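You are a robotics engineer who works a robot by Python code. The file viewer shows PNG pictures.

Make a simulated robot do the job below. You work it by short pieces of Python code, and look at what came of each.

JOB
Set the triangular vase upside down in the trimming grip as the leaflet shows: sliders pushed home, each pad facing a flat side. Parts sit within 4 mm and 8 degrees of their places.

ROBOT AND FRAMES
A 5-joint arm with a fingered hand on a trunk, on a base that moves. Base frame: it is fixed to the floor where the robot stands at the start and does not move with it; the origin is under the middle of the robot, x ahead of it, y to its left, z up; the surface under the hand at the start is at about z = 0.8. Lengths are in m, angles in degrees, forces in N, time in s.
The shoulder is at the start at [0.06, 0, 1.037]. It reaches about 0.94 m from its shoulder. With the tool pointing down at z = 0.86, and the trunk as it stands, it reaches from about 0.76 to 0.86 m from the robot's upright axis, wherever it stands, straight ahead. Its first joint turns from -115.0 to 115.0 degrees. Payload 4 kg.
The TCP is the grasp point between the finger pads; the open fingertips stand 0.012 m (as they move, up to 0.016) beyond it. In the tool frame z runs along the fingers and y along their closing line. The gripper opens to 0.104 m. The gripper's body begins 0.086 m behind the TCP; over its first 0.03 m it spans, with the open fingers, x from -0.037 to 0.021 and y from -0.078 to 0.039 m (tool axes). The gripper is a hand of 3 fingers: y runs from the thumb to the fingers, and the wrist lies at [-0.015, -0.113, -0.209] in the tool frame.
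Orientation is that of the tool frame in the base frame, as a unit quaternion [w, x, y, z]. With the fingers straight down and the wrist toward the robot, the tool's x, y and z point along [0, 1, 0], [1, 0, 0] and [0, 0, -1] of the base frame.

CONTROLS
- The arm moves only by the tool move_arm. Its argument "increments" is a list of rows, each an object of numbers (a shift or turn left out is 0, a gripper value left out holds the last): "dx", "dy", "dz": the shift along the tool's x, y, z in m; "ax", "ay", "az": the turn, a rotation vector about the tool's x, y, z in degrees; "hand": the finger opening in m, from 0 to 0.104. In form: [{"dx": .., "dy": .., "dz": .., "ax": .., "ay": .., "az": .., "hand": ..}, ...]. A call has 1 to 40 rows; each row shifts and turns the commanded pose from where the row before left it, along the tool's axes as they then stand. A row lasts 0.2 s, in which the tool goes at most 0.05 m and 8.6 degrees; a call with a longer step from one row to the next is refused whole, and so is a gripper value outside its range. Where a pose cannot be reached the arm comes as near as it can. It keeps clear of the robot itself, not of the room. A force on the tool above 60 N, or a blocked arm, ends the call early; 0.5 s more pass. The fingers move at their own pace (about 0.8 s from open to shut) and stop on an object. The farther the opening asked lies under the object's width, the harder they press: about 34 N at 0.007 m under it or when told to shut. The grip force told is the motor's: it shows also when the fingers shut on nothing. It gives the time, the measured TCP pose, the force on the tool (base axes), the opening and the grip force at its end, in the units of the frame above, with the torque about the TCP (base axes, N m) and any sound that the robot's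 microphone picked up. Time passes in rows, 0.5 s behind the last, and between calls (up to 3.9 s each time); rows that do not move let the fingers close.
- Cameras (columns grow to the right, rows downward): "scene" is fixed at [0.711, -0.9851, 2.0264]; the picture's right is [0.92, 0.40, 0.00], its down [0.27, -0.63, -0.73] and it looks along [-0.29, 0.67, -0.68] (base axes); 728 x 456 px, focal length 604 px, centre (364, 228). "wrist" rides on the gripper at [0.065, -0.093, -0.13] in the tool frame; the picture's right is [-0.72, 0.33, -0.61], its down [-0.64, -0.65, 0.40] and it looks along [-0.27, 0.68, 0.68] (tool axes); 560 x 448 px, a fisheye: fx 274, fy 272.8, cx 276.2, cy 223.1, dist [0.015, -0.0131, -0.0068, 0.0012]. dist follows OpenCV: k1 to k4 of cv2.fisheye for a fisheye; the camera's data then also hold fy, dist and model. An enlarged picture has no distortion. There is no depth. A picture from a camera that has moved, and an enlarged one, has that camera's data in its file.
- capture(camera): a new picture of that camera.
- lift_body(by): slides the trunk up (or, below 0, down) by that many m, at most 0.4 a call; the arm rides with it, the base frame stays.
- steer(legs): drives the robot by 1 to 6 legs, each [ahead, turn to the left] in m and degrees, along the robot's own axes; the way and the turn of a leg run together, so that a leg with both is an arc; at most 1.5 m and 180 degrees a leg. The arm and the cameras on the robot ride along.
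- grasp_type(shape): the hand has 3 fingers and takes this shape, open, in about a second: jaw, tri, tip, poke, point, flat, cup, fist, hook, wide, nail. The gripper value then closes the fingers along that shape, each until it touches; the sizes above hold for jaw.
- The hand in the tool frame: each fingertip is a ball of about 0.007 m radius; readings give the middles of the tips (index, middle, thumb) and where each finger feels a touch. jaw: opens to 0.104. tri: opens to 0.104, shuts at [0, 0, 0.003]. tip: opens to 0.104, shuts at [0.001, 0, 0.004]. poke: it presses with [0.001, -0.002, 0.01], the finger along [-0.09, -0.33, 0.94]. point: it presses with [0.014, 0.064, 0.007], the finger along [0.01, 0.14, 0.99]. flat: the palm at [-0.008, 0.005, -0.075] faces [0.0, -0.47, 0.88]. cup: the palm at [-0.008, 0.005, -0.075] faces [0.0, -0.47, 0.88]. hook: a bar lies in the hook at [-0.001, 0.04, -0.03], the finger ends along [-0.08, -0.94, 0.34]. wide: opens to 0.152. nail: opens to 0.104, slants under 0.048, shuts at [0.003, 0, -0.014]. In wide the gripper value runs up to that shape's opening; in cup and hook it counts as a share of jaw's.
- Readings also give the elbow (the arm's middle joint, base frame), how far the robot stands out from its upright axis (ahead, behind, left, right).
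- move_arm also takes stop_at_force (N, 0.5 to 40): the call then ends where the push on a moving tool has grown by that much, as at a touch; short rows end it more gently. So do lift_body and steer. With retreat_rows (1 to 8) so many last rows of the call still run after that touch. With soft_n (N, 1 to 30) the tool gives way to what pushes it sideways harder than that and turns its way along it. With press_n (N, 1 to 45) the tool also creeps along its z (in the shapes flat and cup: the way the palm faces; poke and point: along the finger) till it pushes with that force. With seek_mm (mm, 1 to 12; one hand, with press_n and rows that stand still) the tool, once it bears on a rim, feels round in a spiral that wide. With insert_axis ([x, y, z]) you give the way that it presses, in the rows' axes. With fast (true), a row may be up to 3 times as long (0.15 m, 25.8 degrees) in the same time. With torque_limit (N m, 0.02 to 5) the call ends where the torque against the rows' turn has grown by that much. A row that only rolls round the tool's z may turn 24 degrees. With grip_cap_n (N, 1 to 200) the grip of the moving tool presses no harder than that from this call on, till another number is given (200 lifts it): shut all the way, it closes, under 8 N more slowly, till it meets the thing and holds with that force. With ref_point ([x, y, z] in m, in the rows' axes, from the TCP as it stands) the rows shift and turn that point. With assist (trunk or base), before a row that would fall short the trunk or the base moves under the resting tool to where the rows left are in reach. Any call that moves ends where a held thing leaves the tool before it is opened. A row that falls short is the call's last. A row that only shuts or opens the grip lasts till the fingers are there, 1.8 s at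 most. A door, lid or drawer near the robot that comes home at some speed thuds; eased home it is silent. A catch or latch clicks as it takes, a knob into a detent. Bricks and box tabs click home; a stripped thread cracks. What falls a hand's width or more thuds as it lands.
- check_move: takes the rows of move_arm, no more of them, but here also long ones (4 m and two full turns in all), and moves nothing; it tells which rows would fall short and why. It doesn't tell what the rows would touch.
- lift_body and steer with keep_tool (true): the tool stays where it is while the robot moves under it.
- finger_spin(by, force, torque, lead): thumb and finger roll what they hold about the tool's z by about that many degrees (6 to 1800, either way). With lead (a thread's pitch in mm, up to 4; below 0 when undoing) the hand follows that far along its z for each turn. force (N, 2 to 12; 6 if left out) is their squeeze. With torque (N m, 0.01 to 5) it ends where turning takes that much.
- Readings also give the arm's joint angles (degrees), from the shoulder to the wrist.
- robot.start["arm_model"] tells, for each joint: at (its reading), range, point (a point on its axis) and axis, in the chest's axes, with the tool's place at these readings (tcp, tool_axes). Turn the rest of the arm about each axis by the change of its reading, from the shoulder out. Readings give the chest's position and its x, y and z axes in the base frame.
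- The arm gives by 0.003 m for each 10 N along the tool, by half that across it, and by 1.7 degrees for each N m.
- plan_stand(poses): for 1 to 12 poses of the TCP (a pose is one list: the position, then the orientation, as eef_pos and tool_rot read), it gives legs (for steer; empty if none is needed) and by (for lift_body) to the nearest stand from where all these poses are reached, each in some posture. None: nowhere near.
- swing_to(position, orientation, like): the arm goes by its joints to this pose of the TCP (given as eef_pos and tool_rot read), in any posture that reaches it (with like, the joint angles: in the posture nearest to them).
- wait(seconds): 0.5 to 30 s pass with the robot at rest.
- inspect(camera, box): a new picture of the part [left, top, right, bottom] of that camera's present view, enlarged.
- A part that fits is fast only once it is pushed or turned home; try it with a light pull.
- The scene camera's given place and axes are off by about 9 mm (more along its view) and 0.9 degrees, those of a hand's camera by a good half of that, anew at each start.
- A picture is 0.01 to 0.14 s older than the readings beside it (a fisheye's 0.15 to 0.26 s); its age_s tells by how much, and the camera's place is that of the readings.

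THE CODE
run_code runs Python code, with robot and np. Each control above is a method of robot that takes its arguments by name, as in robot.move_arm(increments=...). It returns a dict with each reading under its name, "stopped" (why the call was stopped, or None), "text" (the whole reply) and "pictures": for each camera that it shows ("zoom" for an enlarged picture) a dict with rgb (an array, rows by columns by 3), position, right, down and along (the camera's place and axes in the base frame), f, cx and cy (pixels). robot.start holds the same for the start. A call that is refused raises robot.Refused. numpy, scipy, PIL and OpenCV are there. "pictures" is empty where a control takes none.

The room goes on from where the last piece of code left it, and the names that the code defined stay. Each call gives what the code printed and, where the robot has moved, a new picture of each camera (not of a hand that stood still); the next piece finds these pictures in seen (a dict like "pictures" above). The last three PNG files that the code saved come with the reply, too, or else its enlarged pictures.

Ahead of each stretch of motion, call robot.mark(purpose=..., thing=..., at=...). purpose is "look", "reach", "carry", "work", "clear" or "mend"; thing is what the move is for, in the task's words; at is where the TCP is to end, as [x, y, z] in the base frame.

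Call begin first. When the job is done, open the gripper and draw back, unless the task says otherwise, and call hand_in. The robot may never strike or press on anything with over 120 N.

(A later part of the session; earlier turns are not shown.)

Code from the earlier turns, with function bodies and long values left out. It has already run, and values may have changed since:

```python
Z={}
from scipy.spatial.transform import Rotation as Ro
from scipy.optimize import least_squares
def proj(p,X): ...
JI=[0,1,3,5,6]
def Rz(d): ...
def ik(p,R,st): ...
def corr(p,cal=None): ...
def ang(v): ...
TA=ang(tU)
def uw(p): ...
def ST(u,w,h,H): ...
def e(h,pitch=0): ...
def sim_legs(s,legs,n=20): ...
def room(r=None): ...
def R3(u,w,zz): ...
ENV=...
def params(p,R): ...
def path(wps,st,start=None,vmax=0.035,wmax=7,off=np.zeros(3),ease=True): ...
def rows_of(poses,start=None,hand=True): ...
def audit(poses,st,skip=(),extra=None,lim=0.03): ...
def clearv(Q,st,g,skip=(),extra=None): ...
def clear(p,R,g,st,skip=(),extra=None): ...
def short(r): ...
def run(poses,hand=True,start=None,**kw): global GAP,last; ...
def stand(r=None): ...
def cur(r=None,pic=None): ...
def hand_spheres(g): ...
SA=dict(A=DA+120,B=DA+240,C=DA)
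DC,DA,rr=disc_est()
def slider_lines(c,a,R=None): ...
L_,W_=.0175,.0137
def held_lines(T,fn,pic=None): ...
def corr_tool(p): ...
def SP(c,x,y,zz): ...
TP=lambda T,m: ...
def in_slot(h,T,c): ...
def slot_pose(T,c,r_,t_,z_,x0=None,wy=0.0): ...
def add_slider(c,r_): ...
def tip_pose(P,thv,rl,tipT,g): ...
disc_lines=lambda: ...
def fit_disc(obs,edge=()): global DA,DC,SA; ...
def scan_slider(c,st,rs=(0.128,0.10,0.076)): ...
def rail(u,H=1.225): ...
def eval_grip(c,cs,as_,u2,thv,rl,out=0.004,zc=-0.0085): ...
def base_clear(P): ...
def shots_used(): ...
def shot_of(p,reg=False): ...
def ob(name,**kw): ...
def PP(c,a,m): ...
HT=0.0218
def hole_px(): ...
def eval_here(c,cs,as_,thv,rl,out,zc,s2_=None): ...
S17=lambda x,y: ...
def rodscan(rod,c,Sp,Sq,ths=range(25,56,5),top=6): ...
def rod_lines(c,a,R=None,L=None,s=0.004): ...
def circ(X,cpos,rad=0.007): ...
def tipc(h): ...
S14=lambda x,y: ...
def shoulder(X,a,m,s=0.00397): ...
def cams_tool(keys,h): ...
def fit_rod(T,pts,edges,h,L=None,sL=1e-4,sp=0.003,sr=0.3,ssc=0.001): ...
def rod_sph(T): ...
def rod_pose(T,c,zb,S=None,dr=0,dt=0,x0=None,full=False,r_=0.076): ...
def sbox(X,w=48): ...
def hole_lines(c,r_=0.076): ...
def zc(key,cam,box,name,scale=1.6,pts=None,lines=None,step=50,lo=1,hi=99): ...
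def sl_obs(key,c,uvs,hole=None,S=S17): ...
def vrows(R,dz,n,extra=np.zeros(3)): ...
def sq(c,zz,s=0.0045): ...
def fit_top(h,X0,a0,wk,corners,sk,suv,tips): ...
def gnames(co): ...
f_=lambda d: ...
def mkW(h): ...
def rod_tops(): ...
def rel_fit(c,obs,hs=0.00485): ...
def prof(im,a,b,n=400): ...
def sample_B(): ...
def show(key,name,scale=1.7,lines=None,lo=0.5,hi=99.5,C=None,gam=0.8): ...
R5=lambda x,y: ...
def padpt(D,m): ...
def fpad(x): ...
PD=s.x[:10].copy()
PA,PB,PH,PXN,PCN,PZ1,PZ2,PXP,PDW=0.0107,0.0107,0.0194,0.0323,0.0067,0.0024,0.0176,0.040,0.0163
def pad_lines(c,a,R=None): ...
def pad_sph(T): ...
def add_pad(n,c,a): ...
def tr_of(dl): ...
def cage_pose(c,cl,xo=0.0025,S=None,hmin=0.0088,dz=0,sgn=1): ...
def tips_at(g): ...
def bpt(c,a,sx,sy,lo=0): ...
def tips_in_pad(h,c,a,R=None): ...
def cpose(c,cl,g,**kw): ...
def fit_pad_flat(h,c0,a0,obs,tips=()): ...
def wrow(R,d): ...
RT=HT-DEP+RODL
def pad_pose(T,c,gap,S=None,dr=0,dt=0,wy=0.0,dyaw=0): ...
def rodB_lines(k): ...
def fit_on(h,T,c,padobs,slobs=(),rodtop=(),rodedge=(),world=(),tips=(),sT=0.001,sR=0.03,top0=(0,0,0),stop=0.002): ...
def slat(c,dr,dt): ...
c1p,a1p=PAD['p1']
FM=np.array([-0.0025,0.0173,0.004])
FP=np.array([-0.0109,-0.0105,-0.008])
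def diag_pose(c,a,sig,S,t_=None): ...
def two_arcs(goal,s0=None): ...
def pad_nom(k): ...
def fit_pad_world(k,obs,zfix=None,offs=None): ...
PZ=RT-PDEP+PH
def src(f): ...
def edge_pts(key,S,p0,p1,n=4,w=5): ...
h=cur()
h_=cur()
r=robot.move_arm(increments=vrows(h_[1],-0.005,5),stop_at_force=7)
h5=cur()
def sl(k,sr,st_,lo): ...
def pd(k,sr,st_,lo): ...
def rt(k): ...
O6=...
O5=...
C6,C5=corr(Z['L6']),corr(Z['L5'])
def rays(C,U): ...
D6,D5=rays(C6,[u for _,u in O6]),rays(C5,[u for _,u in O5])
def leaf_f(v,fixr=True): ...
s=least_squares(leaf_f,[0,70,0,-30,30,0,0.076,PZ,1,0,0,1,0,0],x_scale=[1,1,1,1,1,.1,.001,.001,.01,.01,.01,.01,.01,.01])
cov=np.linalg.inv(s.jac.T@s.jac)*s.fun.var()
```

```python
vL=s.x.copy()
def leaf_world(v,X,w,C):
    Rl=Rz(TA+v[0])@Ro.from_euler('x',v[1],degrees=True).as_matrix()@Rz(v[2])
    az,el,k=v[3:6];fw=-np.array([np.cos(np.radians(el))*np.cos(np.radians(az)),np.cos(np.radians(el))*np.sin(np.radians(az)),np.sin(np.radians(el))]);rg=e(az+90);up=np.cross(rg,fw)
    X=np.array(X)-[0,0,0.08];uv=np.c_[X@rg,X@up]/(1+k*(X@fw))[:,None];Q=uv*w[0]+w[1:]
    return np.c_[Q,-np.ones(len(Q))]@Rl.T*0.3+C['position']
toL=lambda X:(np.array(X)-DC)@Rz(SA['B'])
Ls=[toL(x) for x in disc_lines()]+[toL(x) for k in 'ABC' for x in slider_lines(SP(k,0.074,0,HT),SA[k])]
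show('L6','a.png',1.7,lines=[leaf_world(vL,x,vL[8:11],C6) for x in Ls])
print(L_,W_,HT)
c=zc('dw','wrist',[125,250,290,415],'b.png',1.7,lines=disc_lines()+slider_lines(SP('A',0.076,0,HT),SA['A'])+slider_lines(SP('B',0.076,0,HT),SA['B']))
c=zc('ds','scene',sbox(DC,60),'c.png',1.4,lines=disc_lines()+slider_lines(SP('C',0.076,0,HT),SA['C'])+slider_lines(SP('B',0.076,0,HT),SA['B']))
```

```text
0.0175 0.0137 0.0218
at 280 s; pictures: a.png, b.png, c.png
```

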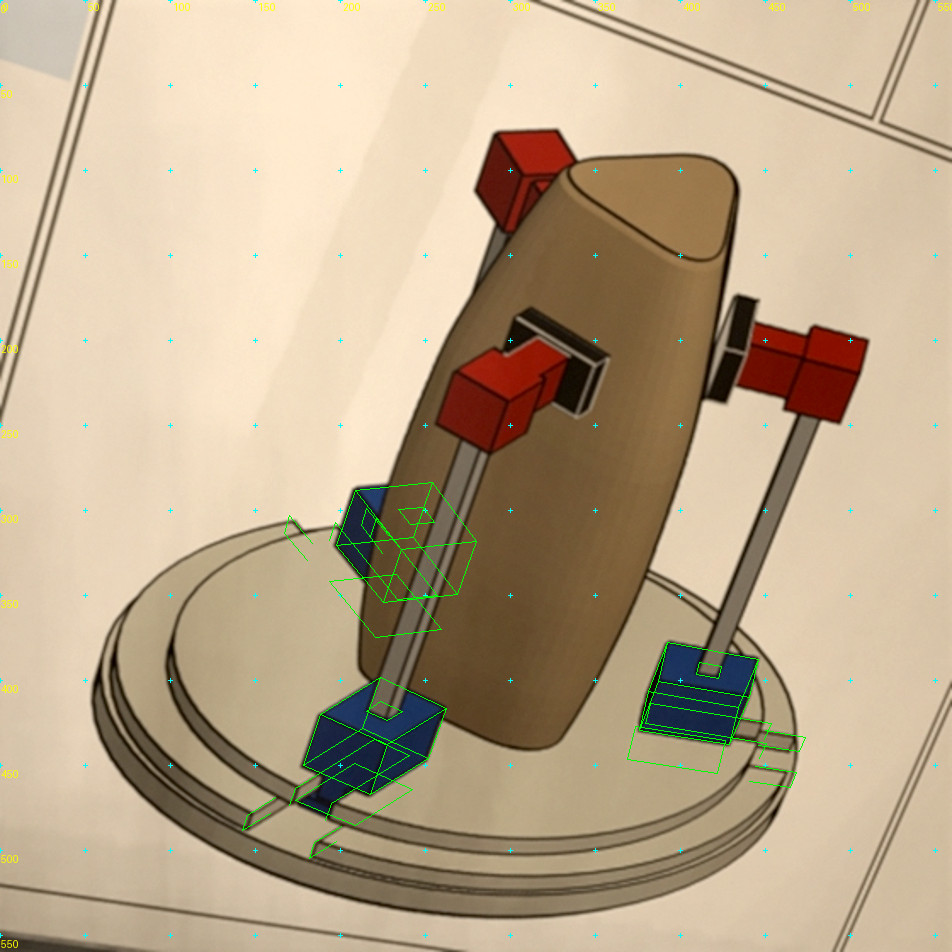

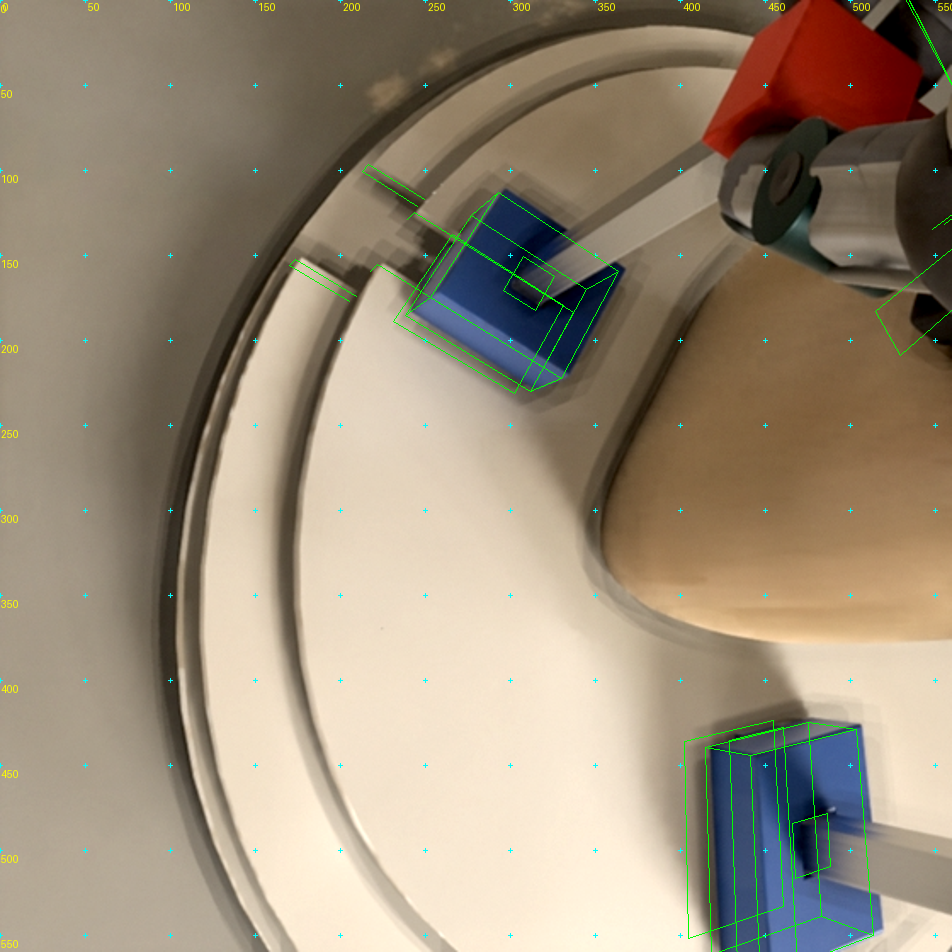

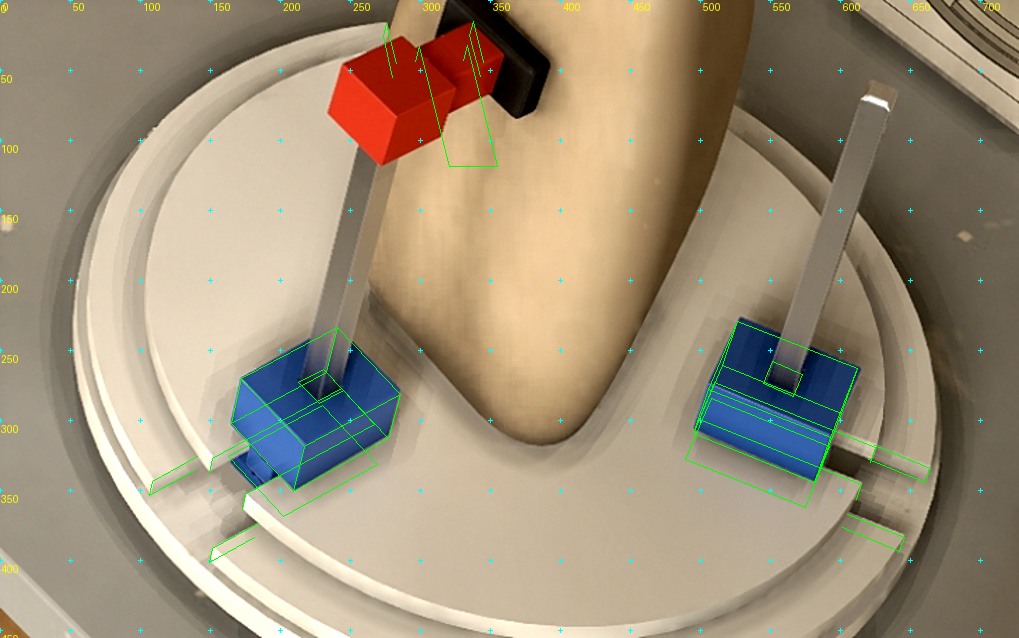

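```python
print(FP,FM,PD)
st=stand();print(st,room())
def tips_g(g): return np.array([[0.006,0.007+g/2,0.004],[-0.011,0.007+g/2,0.004],[0,-0.008-g/2,0.003]])
for sig,tt in ((47,-3),(45,0),(50,-3),(42,-3)):
    p,R,x=diag_pose(c1p,a1p,sig,st,tt)
    print(sig,tt,x.round(1),f_(clear(p,R,0.032,st,skip=('p1',))[0]),clear(p,R,0.032,st)[1].round(0))
    for g in (0.032,0.024,0.020):
        print('  ',g,(((tips_g(g)@R.T+p-c1p)@Rz(a1p)+[0,0,PH])*1000).round(1).tolist())
    T=(R.T@(c1p-p),R.T@Rz(a1p))
    for dd in (0.06,0.08,0.1,0.12):
        S2=ST(*sim_legs(room(),[(dd,0)])[-1],st[3]);o=pad_pose(T,'C',-0.01,S2);print('     drive',dd,o[2].round(1),'yawerr',round(o[3],1),f_(clear(o[0],o[1],0.028,S2,skip=('rodC',))[0]))
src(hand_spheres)
```

```text
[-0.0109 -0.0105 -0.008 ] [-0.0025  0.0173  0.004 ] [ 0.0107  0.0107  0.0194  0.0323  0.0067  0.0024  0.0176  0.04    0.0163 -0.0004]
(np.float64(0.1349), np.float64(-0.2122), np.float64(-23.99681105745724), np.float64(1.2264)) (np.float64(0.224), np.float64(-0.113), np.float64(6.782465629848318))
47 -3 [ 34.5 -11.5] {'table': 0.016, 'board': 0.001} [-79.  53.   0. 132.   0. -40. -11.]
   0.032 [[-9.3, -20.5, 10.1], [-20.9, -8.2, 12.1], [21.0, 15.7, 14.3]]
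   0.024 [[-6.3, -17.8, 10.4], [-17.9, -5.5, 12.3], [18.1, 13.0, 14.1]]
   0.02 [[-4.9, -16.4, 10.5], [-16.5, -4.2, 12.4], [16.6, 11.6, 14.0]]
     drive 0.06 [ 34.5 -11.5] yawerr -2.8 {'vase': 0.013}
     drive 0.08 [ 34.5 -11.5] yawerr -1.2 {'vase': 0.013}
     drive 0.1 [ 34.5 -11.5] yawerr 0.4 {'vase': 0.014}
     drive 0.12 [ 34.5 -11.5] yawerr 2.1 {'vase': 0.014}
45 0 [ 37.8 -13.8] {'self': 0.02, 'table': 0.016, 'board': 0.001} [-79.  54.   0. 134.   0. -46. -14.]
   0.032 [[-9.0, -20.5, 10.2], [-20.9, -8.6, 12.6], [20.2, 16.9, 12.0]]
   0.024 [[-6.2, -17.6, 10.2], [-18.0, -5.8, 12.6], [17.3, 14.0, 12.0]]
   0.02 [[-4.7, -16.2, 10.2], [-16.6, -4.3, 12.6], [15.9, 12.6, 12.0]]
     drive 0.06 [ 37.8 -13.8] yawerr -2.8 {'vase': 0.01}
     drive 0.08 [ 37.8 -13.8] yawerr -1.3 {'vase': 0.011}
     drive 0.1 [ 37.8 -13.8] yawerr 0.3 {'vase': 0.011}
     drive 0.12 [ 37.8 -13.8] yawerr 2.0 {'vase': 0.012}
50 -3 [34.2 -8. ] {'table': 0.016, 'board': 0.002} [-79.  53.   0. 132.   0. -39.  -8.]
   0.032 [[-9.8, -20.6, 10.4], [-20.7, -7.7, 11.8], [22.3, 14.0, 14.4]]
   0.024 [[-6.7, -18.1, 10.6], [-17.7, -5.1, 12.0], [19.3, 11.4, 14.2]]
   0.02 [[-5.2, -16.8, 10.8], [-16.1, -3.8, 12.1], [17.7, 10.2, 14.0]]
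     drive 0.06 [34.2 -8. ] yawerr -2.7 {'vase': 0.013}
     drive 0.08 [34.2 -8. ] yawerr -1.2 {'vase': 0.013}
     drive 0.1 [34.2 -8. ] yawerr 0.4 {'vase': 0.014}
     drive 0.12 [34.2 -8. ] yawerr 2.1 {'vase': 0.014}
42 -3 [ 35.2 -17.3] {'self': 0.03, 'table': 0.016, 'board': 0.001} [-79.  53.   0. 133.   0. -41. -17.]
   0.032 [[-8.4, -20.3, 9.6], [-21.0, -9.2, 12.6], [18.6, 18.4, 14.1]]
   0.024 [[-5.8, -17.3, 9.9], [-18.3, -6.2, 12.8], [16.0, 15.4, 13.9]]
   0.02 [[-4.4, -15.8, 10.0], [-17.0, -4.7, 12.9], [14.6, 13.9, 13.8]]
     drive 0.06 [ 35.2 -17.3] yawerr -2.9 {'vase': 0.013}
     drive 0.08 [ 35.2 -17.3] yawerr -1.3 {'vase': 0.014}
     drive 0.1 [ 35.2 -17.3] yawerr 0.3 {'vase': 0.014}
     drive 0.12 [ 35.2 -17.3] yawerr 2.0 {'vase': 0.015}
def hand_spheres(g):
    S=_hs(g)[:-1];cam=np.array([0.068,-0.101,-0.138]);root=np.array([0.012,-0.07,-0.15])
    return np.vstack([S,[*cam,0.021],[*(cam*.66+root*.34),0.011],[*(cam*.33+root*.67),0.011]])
at 280 s; pictures: none, as the robot has not moved
```

```python
add_pad('padA',SP('A',0.078,0,PZ),SA['A']+180)
p,R,x=diag_pose(c1p,a1p,47,st,-3);g1=(p,R,x)
h=cur();t0,r0=params(*h);GAP=0.034
wp=[(h[0]+[0,0,0.028],t0,r0,0.034),(h[0]+[0,0,0.04]+0.04*e(175+TA),t0,r0-3,0.034),(R3(0.36,0.34,0.95),35,-9,0.034),(p+[0,0,0.055],*x,0.034),(p+[0,0,0.027],*x,0.034)]
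poses=path(wp,st,start=h,vmax=0.032)
audit(poses,st,lim=0.06)
print([np.r_[uw(q),q[2]].round(3).tolist() for q,_,_ in poses])
for q in poses[:6]: print(f_(clear(*q,st)[0]))
```

```text
14 rows; joint margin 9.7 (11, array([-79.,  41., 137., -33., -11.])) near: {'self': (0.0281, 11), 'table': (0.0431, 13), 'board': (0.0283, 13), 'p1': (0.0137, 13), 'vase': (0.0285, 0), 'rodA': (0.0159, 0), 'padA': (0.0057, 0)}
[[0.527, 0.399, 0.992], [0.524, 0.4, 1.013], [0.496, 0.404, 1.021], [0.468, 0.395, 1.019], [0.443, 0.384, 1.009], [0.419, 0.373, 0.995], [0.397, 0.361, 0.98], [0.376, 0.349, 0.963], [0.355, 0.337, 0.946], [0.335, 0.321, 0.93], [0.318, 0.305, 0.913], [0.306, 0.294, 0.888], [0.306, 0.294, 0.866], [0.306, 0.294, 0.856]]
{'vase': 0.029, 'rodA': 0.016, 'padA': 0.006}
{'padA': 0.021}
{'padA': 0.026}
{}
{}
{}
at 280 s; pictures: none, as the robot has not moved
```

```python
robot.mark(purpose='clear',thing='pad',at=[float(v) for v in poses[1][0]])
r=robot.move_arm(increments=[dict(hand=0.034)]+rows_of(poses[:3],h));last=r;short(r)
robot.mark(purpose='reach',thing='pad',at=[float(v) for v in poses[-1][0]])
r=run(poses[3:]+[poses[-1]],start=poses[2][:2])
h=cur()
c=zc('w1','wrist',[190,200,350,360],'a.png',1.7,lines=pad_lines(c1p,a1p))
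c=zc('w1s','scene',sbox(c1p+[0,0,0.012],30),'b.png',1.4,lines=pad_lines(c1p,a1p)+tipc(h))
c=zc('pAs','scene',sbox(SP('A',0.066,0,RT+0.02),22),'c.png',1.4,lines=pad_nom('A'))
```

```text
{'stopped': None, 'clock': 282.3, 'eef_pos': [0.6318, 0.092, 1.0176], 'wrist_force': [0.5, 0.1, 0.0], 'torque': [0.0, 0.03, 0.0], 'finger_gap': 0.0337, 'finger_force': 0.1, 'fingertips': [[0.0065, 0.024, 0.0042], [-0.0109, 0.0239, 0.0046], [0.0001, -0.0264, 0.0032]], 'joint angles': [-58.6, 30.5, 0.0, 115.3, 0.0, -3.0, 6.1], 'chest position': [0.1339, -0.2121, 1.2259]} ["joints allow a turn about the tool's z of: [0.0, 0.0]"]
{'stopped': None, 'clock': 285.0, 'eef_pos': [0.4108, 0.094, 0.8541], 'wrist_force': [0.8, 0.4, 0.3], 'torque': [-0.01, -0.01, -0.03], 'finger_gap': 0.0337, 'finger_force': 0.0, 'fingertips': [[0.0065, 0.024, 0.0042], [-0.0109, 0.0239, 0.0046], [0.0001, -0.0264, 0.0032]], 'joint angles': [-78.9, 47.8, 0.0, 135.1, 0.0, -37.4, -11.7], 'chest position': [0.1336, -0.212, 1.2259]} ["joints allow a turn about the tool's z of: [0.0, 0.0]"]
pos err mm [-0.  -2.3 -1.4] rot err [-0.2  -0.07  0.18]
at 285 s; pictures: scene, wrist, a.png, b.png, c.png
```

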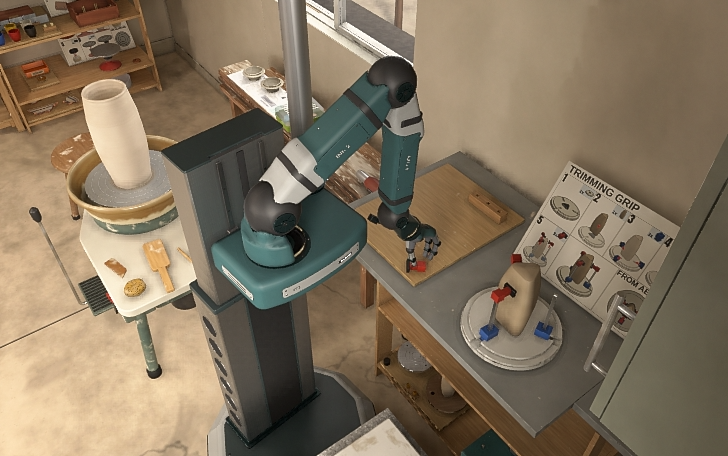

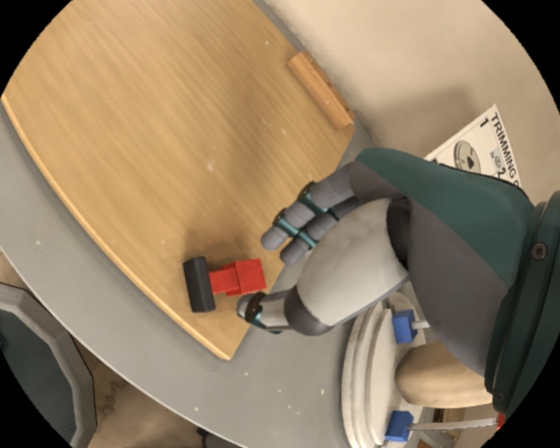

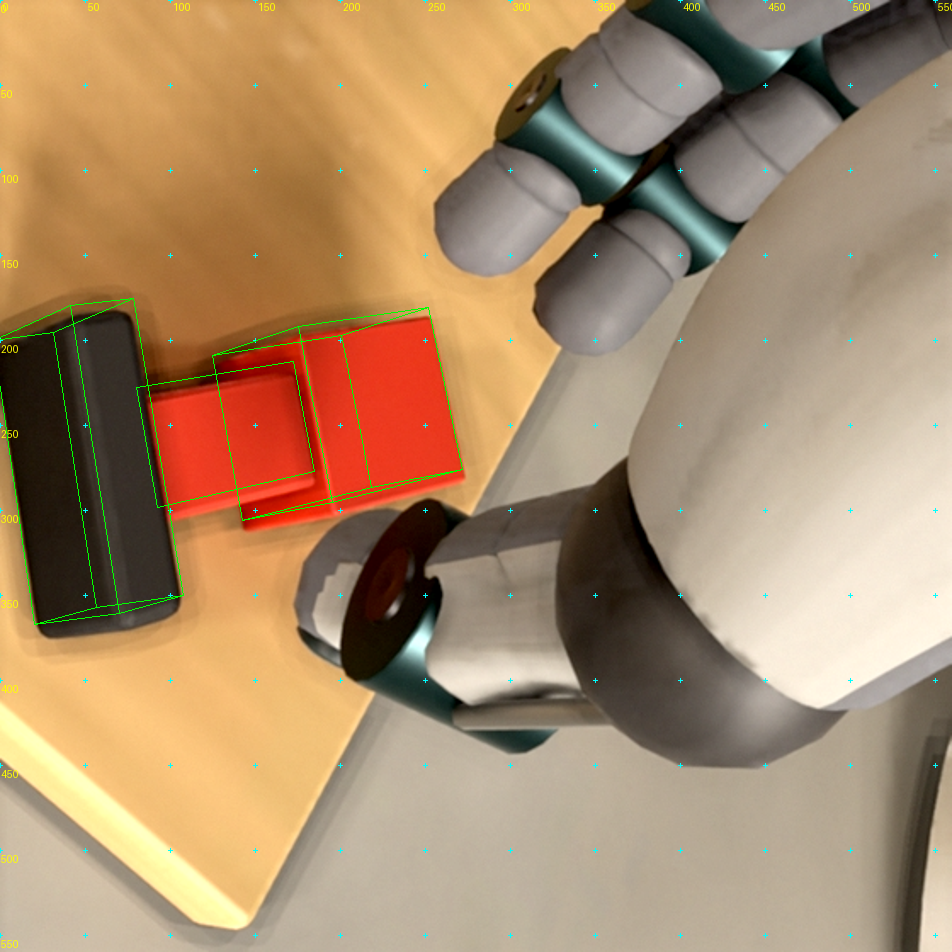

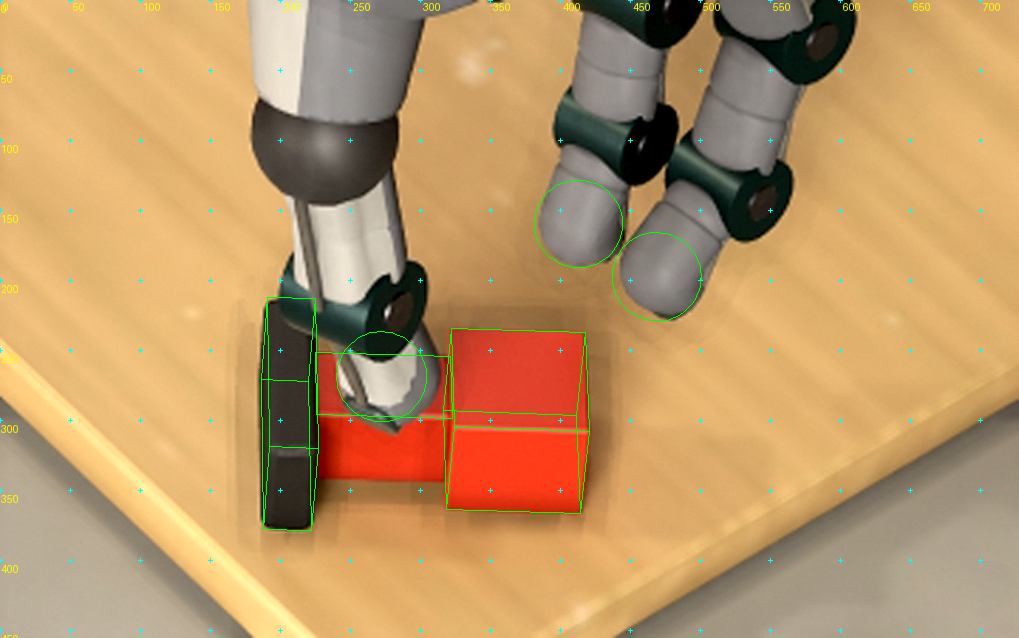

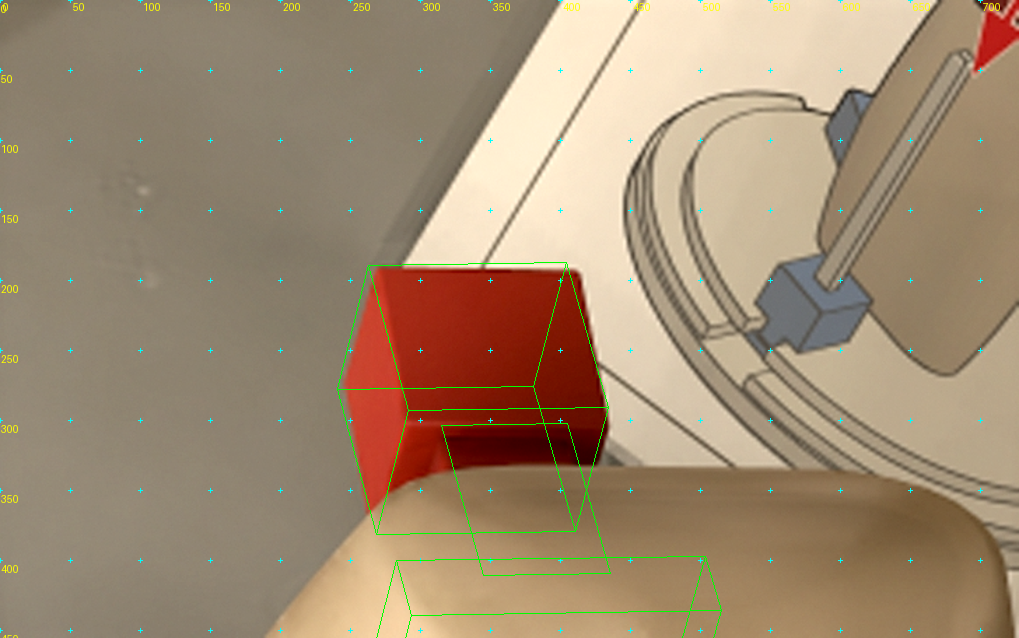

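```python
obs=[('w1',S17,[(('b',1,-1,0),(303,337)),(('b',-1,-1,0),(431,316)),(('b',-1,1,0),(466,478)),(('b',1,1,0),(333,511)),(('b',1,1,1),(244,531)),(('p',-1,-1,0),(134,309)),(('p',-1,1,0),(183,608)),(('p',1,1,1),(37,639))]),
('w1s',S14,[(('b',1,-1,0),(451,329)),(('b',-1,-1,0),(586,333)),(('b',-1,1,0),(590,432)),(('b',1,1,0),(454,428)),(('b',1,1,1),(446,510)),(('b',-1,1,1),(582,514)),(('p',1,1,1),(262,530)),(('p',-1,1,1),(312,531)),(('p',1,-1,0),(266,298))])]
ft=last['fingertips']
h1,c1n,a1n=fit_pad_flat(h,c1p,a1p,obs,tips=[('w1s',ft[0],S14(580,224)),('w1s',ft[1],S14(662,277))])
tips_in_pad(h1,c1n,a1n)
p,R,x=diag_pose(c1n,a1n,47,st,-3);print(x,(p-h1[0])*1000);tips_in_pad((p,R),c1n,a1n)
show('w1s','b.png',1.4,lines=pad_lines(c1n,a1n)+tipc(h1))
```

```text
hand [-0.1  0.8 -0.9] pad [0.4169 0.0959] room dir 232.0 res [-2. -1.  0.  0.  0.  0.  1.  1.  0. -0. -1.  1.  1. -0. -1. -1. -0.  0. -0.  0. -0. -0.  0. -0.  0. -0. -1. -0.  1. -0. -0.  0.  1.  1. -0. -0. -1. -0.]
tips in pad frame (x to plate, y, height above its underside) mm [[-8.9, -20.5, 34.4], [-20.7, -7.9, 36.0], [23.6, 18.3, 38.9]] closing line 95.1 pad -128.0
[ 34.529 -11.581] [  0.3577   1.2202 -24.6688]
tips in pad frame (x to plate, y, height above its underside) mm [[-9.7, -21.5, 9.8], [-21.5, -8.9, 11.4], [22.8, 17.3, 14.2]] closing line 95.0 pad -128.0
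at 285 s; pictures: b.png
```

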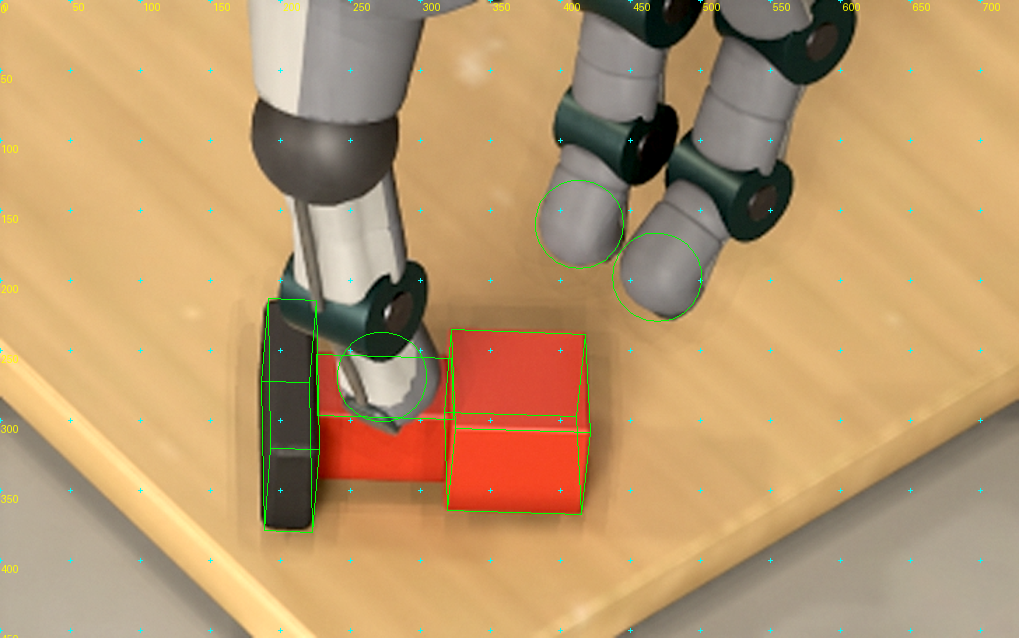

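```python
pt=p+Rz(a1n)@[-0.0006,0.0005,0]
poses=[(h1[0]+(pt-h1[0])*np.array([min(1,3*s_),min(1,3*s_),s_]),R,0.034) for s_ in (0.3,0.6,0.85,1)]
robot.mark(purpose='reach',thing='pad',at=[float(v) for v in pt])
r=run(poses+[poses[-1]],hand=False,start=h1,stop_at_force=3)
h=cur()
c=zc('w2','wrist',[200,215,320,335],'a.png',1.7)
c=zc('w2s','scene',sbox(c1p+[0,0,0.012],30),'b.png',1.4,lines=pad_lines(c1n,a1n)+tipc(h))
```

```text
{'stopped': None, 'clock': 286.6, 'eef_pos': [0.4097, 0.0964, 0.8288], 'wrist_force': [0.5, 0.0, -0.3], 'torque': [0.01, 0.01, 0.01], 'finger_gap': 0.0337, 'finger_force': 0.0, 'fingertips': [[0.0065, 0.024, 0.0042], [-0.0109, 0.0239, 0.0046], [0.0001, -0.0264, 0.0032]], 'joint angles': [-79.0, 52.7, 0.0, 132.5, 0.0, -39.7, -11.6], 'chest position': [0.1337, -0.212, 1.2259]} ["joints allow a turn about the tool's z of: [0.0, 0.0]"]
pos err mm [-1.4  1.4  1.2] rot err [-0.1  -0.01  0.07]
at 287 s; pictures: scene, wrist, a.png, b.png
```

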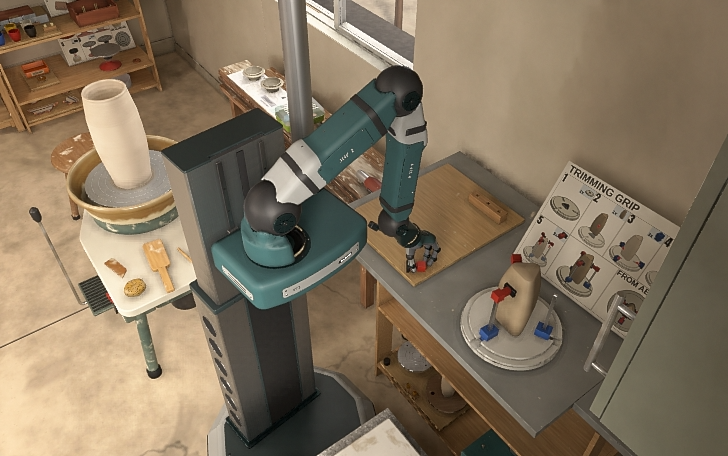

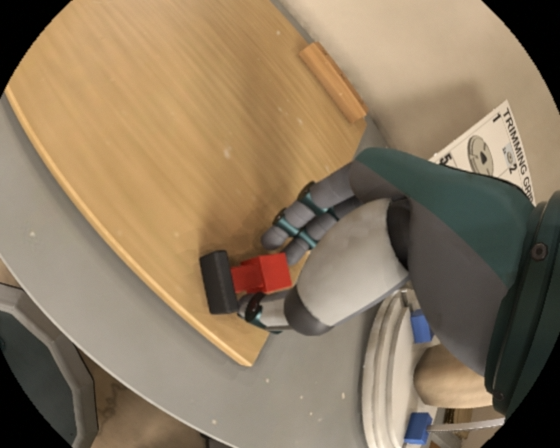

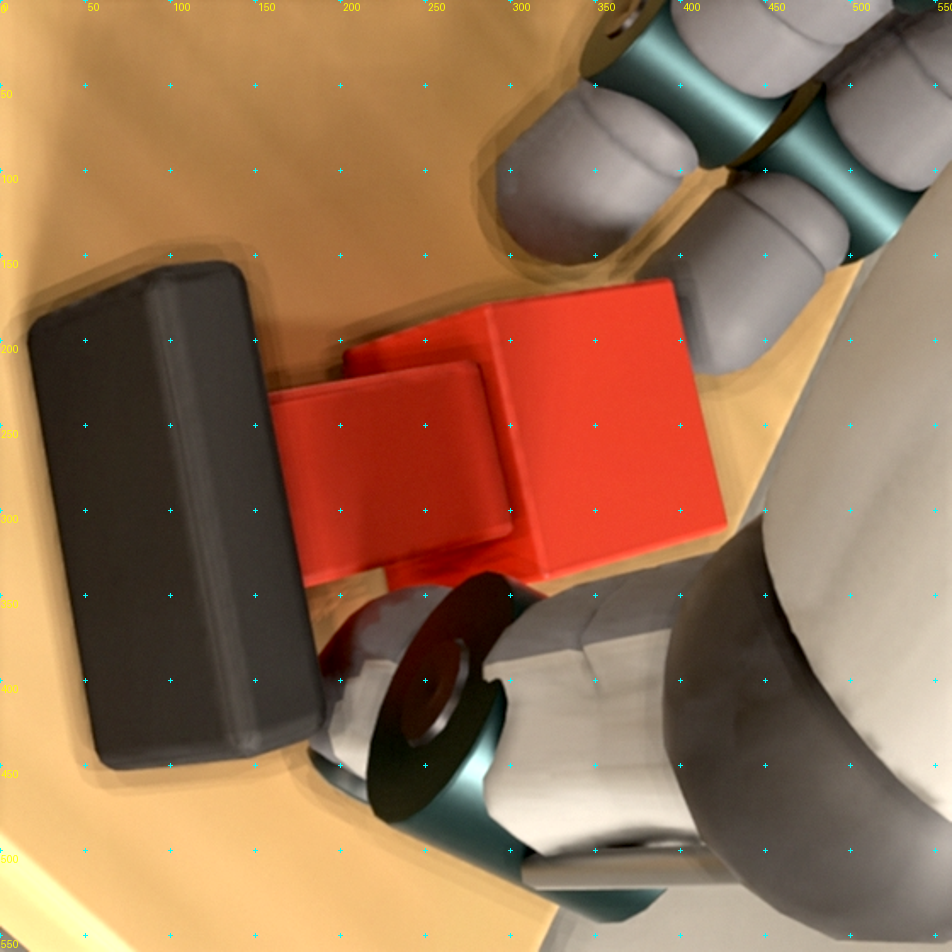

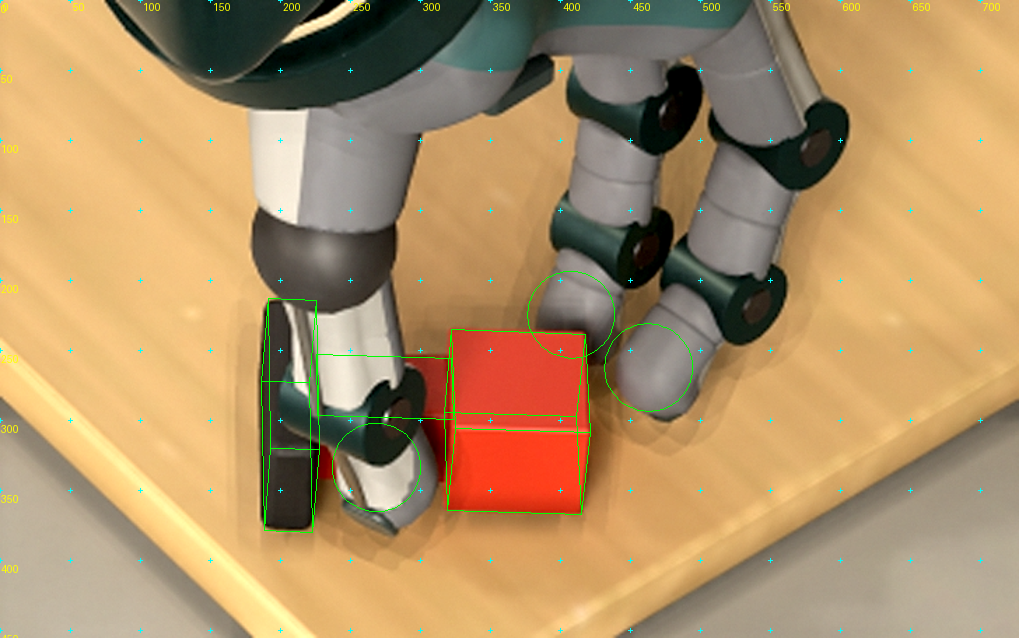

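```python
obs=[('w2',S17,[(('b',1,-1,0),(489,304)),(('b',-1,-1,0),(672,278)),(('b',-1,1,0),(728,526)),(('b',1,1,0),(546,577)),(('b',1,-1,1),(343,352)),(('p',1,1,1),(98,772)),(('p',1,-1,1),(25,324))]),obs[1]]
h2,c1n,a1n=fit_pad_flat(h,c1n,a1n,obs,tips=[('w2s',ft[0],S14(579,322)),('w2s',ft[1],S14(657,375))])
tips_in_pad(h2,c1n,a1n)
for g in (0.024,0.022,0.020): print('  ',g,(((tips_g(g)@h2[1].T+h2[0]-c1n)@Rz(a1n)+[0,0,PH])*1000).round(1).tolist())
print((Rz(a1n).T@(p-h2[0]))*1000)
```

```text
hand [ 0.5 -0.7 -1.3] pad [0.4169 0.096 ] room dir 232.0 res [-0.  1.  0.  1.  1. -0.  0. -0.  1.  0. -1. -3. -1.  2. -0. -0. -0.  0.  0. -0.  0. -1.  0. -0. -1. -0.  1. -0. -0.  0.  1.  1. -2.  0. -2.  0.]
tips in pad frame (x to plate, y, height above its underside) mm [[-9.6, -21.9, 9.7], [-21.4, -9.2, 11.3], [22.8, 16.9, 14.1]] closing line 95.0 pad -128.0
   0.024 [[-6.3, -18.2, 10.2], [-17.9, -5.9, 12.2], [18.1, 12.6, 14.0]]
   0.022 [[-5.6, -17.5, 10.3], [-17.2, -5.2, 12.2], [17.4, 11.9, 13.9]]
   0.02 [[-4.9, -16.8, 10.3], [-16.5, -4.5, 12.3], [16.6, 11.2, 13.9]]
[-0.0146  0.4216  0.1022]
at 287 s; pictures: none, as the robot has not moved
```

```python
r=robot.move_arm(increments=[dict(hand=0.0),dict(dz=0),dict(dz=0)],grip_cap_n=7.5);last=r;short(r);GAP=0.022
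h=cur()
c=zc('w3','wrist',[200,215,320,335],'a.png',1.7)
c=zc('w3s','scene',sbox(c1p+[0,0,0.012],30),'b.png',1.4)
```

```text
{'stopped': None, 'clock': 287.9, 'eef_pos': [0.4096, 0.0964, 0.829], 'wrist_force': [-0.6, 0.7, -0.5], 'torque': [-0.02, -0.01, 0.0], 'finger_gap': 0.019, 'finger_force': 7.2, 'fingertips': [[0.0062, 0.0151, 0.004], [-0.011, 0.0182, 0.004], [0.0003, -0.0189, 0.0028]], 'joint angles': [-79.0, 52.7, 0.0, 132.5, 0.0, -39.7, -11.6], 'chest position': [0.1337, -0.212, 1.2259]} ['mean force: [0.02, 0.12, 0.35]', 'touch: [[0.0032, 0.0109, 0.0052], [-0.0072, 0.0134, 0.0031], [0.0, -0.0141, 0.0024]]', "joints allow a turn about the tool's z of: [0.0, 0.0]"]
at 288 s; pictures: scene, wrist, a.png, b.png
```

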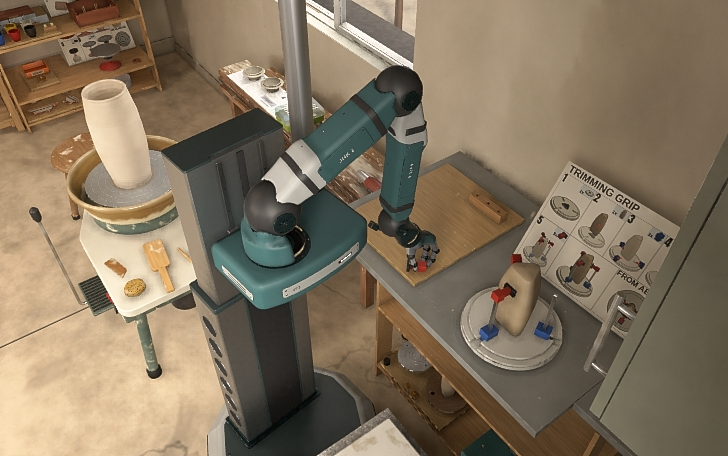

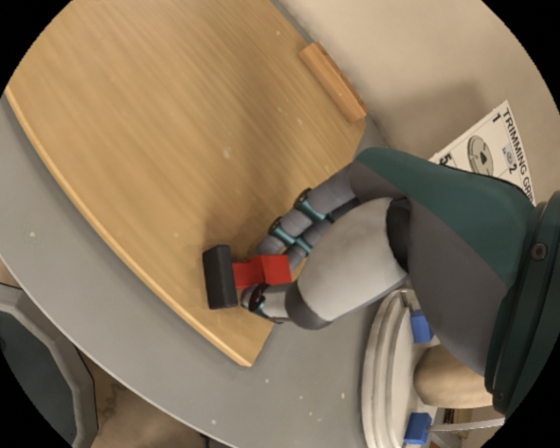

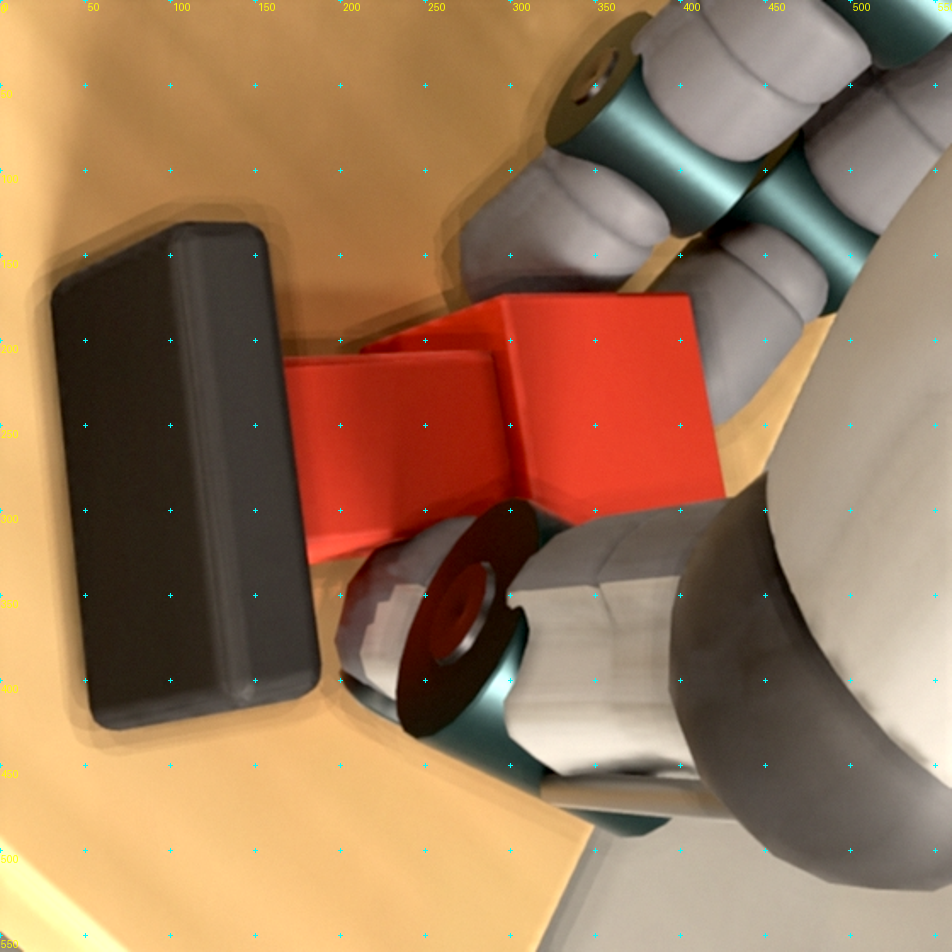

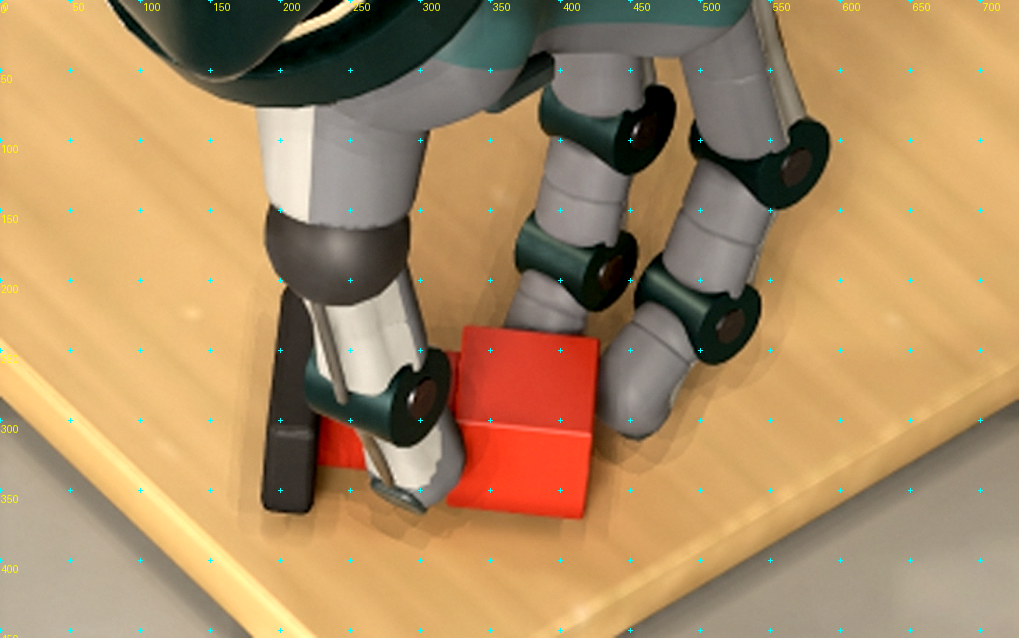

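```python
obs=[('w3',S17,[(('b',1,-1,0),(502,293)),(('b',-1,-1,0),(690,293)),(('b',1,-1,1),(358,348)),(('p',1,1,1),(93,733)),(('p',1,-1,1),(49,288)),(('p',-1,-1,0),(264,221)),(('p',-1,1,0),(324,690))]),
('w3s',S14,[(('b',1,-1,0),(464,326)),(('b',-1,-1,0),(599,339)),(('b',-1,1,0),(591,433)),(('b',1,1,0),(457,423)),(('b',1,1,1),(448,506)),(('b',-1,1,1),(583,519)),(('p',1,1,1),(261,512)),(('p',-1,1,1),(311,516))])]
h3,c1m,a1m=fit_pad_flat(h,c1n,a1n,obs)
tips_in_pad(h3,c1m,a1m)
def fit_held(h,T,obs,sp=0.0012,sr=0.003):
    isS={o[0]:shot_of(Z[o[0]])=='S' for o in obs};C={k:(corr(Z[k]) if isS[k] else corr_tool(Z[k])) for k in isS}
    def un(x): return (h[0]+x[:3],Ro.from_rotvec(x[3:6]).as_matrix()@h[1]),(T[0]+x[6:9],Ro.from_rotvec(x[9:12]).as_matrix()@T[1])
    def f(x):
        (p,R),(t,Q)=un(x);o=[]
        for k,S,L in obs:
            X=np.array([t+Q@padpt(PD,m) for m,_ in L]);o+=list((proj(C[k],X@R.T+p if isS[k] else X)-np.array([S(*u) for _,u in L])).ravel()/1.5)
        return np.r_[o,x[:3]/sp,x[3:6]/sr]
    s=least_squares(f,np.zeros(12),x_scale=[.001]*3+[.003]*3+[.001]*3+[.01]*3,loss='soft_l1');hh,TT=un(s.x);Rw=hh[1]@TT[1]
    print('res',(s.fun[:-6]*1.5).round(0),'hand',(s.x[:3]*1000).round(1),'in hand',(s.x[6:9]*1000).round(1),np.degrees(s.x[9:12]).round(1),'room dir',round(ang(Rw[:,0])-TA,1),'tilt',np.degrees(Rw[2,:2]).round(1));return hh,TT
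T1=(h3[1].T@(c1m-h3[0]),h3[1].T@Rz(a1m))
h3b,T1b=fit_held(h3,T1,obs)
ENV.pop('p1',None)
for legs in ([(0.09,0)],[(0.11,0)],[(0.125,0)],[(0.125,10)],[(0.125,20)],[(0.125,-10)],[(0.125,-25)]):
    P_=sim_legs(room(),legs);S2=ST(*P_[-1],st[3]);o=pad_pose(T1,'C',-0.01,S2);print(legs,P_[-1].round(3),o[2].round(1),'yawerr',round(o[3],1),f_(clear(o[0],o[1],0.028,S2,skip=('rodC',))[0]),{k:float(v) for k,v in base_clear(P_).items()})
```

```text
hand [ 0.5 -0.3 -1.3] pad [0.418  0.0964] room dir 227.2 res [ 1.  3. -1. -0.  1. -1. -4. -4. -2.  0.  2.  6.  0. -0. -0. -1. -1. -1.  0.  2. -1. -0.  0. -1. -0. -1.  1.  1.  0.  1.]
tips in pad frame (x to plate, y, height above its underside) mm [[-0.9, -16.3, 10.6], [-15.7, -7.1, 12.4], [17.6, 12.7, 14.3]] closing line 95.0 pad -132.8
res [ 1.  1. -0. -1.  1.  0. -4. -1. -4.  1.  1.  3.  1. -2.  0. -0. -0. -0.  0.  1. -1. -1. -0. -0. -0. -0.  1.  0. -0.  1.] hand [ 0.9 -0.3 -0.4] in hand [ 0.5 -0.5 -1.1] [ 1.1 -0.9  0.3] room dir -133.2 tilt [-0.   1.4]
[(0.09, 0)] [ 0.314 -0.102  6.782] [ 34.5 -11.5] yawerr -4.9 {'vase': 0.013} {'shelf': 0.08, 'counter': 0.06, 'wleg': 0.339, 'wtable': 0.35, 'table': 0.157, 'ctop': 0.132}
[(0.11, 0)] [ 0.334 -0.1    6.782] [ 34.5 -11.5] yawerr -3.3 {'vase': 0.013} {'shelf': 0.077, 'counter': 0.04, 'wleg': 0.339, 'wtable': 0.35, 'table': 0.155, 'ctop': 0.112}
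[(0.125, 0)] [ 0.349 -0.098  6.782] [ 34.5 -11.5] yawerr -2.0 {'vase': 0.013} {'shelf': 0.075, 'counter': 0.025, 'wleg': 0.339, 'wtable': 0.35, 'table': 0.153, 'ctop': 0.097}
[(0.125, 10)] [ 0.347 -0.088 16.782] [ 34.5 -11.5] yawerr -3.5 {'vase': 0.013} {'shelf': 0.066, 'counter': 0.027, 'wleg': 0.339, 'wtable': 0.35, 'table': 0.154, 'ctop': 0.076}
[(0.125, 20)] [ 0.344 -0.077 26.782] [ 34.5 -11.5] yawerr -5.2 {'vase': 0.013} {'shelf': 0.067, 'counter': 0.03, 'wleg': 0.339, 'wtable': 0.35, 'table': 0.158, 'ctop': 0.061}
[(0.125, -10)] [ 0.35  -0.109 -3.218] [ 34.5 -11.5] yawerr -0.9 {'vase': 0.014} {'shelf': 0.088, 'counter': 0.024, 'wleg': 0.339, 'wtable': 0.35, 'table': 0.15, 'ctop': 0.125}
[(0.125, -25)] [  0.348  -0.125 -18.218] [ 34.5 -11.5] yawerr 0.1 {'vase': 0.014} {'shelf': 0.09, 'counter': 0.026, 'wleg': 0.339, 'wtable': 0.35, 'table': 0.129, 'ctop': 0.086}
at 288 s; pictures: none, as the robot has not moved
```

```python
t0,r0=params(*h3);GAP=0.022
wp=[(h3[0]+[0,0,0.025],t0,r0,0.022),(R3(0.325,0.32,0.93),t0,r0,0.022),(R3(0.37,0.355,1.02),t0,r0,0.022),(R3(0.405,0.37,1.055),t0,r0,0.022)]
poses=path(wp,st,start=h3,vmax=0.03)
audit(poses,st,extra=pad_sph(T1),lim=0.06)
print([np.r_[uw(q),q[2]].round(3).tolist() for q,_,_ in poses])
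q=ik(*poses[-1][:2],st)[0][JI][None]
for s_ in sim_legs(room(),[(0.122,-8)],4):
    d,pp,_=clearv(q,ST(*s_,st[3]),0.022,(),pad_sph(T1));print(uw(pp[0]),{k:round(float(v[0]),3) for k,v in d.items() if v[0]<0.08})
```

```text
11 rows; joint margin 11.2 (2, array([-78.,  41., 136., -32., -12.])) near: {'self': (0.0305, 0), 'table': (0.023, 0), 'board': (0.0082, 0)}
[[0.305, 0.294, 0.839], [0.306, 0.295, 0.861], [0.311, 0.302, 0.888], [0.319, 0.313, 0.914], [0.328, 0.323, 0.939], [0.339, 0.333, 0.965], [0.351, 0.342, 0.989], [0.365, 0.352, 1.013], [0.382, 0.361, 1.034], [0.398, 0.367, 1.049], [0.405, 0.37, 1.055]]
[0.405 0.37 ] {}
[0.453 0.367] {'padA': 0.074}
[0.499 0.362] {'vase': 0.047, 'rodA': 0.069, 'padA': 0.058}
[0.546 0.355] {'vase': 0.021, 'rodA': 0.071, 'padB': 0.063, 'padA': 0.055}
[0.593 0.346] {'vase': 0.021, 'rodB': 0.073, 'padB': 0.055, 'padA': 0.059}
at 288 s; pictures: none, as the robot has not moved
```

```python
wp=[(h3[0]+[0,0,0.025],t0,r0,0.022),(R3(0.322,0.32,0.93),t0,r0,0.022),(R3(0.36,0.36,1.025),t0,r0,0.022),(R3(0.39,0.385,1.068),t0,r0,0.022)]
poses=path(wp,st,start=h3,vmax=0.03)
audit(poses,st,extra=pad_sph(T1),lim=0.06)
robot.mark(purpose='carry',thing='pad',at=[float(v) for v in SP('C',0.076,0,PZ)])
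r=run(poses,hand=False,start=h3,grip_cap_n=10)
h=cur()
c=zc('w4','wrist',[200,215,320,335],'a.png',1.7,lines=held_lines(T1,pad_lines))
c=zc('w4s','scene',sbox(h[0]+h[1]@T1[0],30),'b.png',1.4,lines=held_lines(T1,pad_lines))
```

```text
12 rows; joint margin 11.1 (2, array([-79.,  42., 136., -32., -12.])) near: {'self': (0.0301, 1), 'table': (0.0223, 0), 'board': (0.0075, 0)}
{'stopped': None, 'clock': 290.7, 'eef_pos': [0.5313, 0.1294, 1.0664], 'wrist_force': [0.3, -0.4, 0.0], 'torque': [0.0, -0.01, 0.0], 'finger_gap': 0.0198, 'finger_force': 10.8, 'fingertips': [[0.0069, 0.0143, 0.0043], [-0.0128, 0.017, 0.0026], [-0.0004, -0.0178, 0.0027]], 'joint angles': [-70.0, 19.0, 0.0, 121.8, 0.0, 4.7, -11.3], 'chest position': [0.1337, -0.212, 1.2259]} ['touch: [[0.004, 0.0105, 0.0039], [-0.0078, 0.0139, 0.0032], [0.0002, -0.0137, 0.0016]]', "joints allow a turn about the tool's z of: [0.0, 0.0]"]
pos err mm [ 0.6 -1.3 -1.6] rot err [ 0.02  0.13 -0.34]
at 291 s; pictures: scene, wrist, a.png, b.png
```

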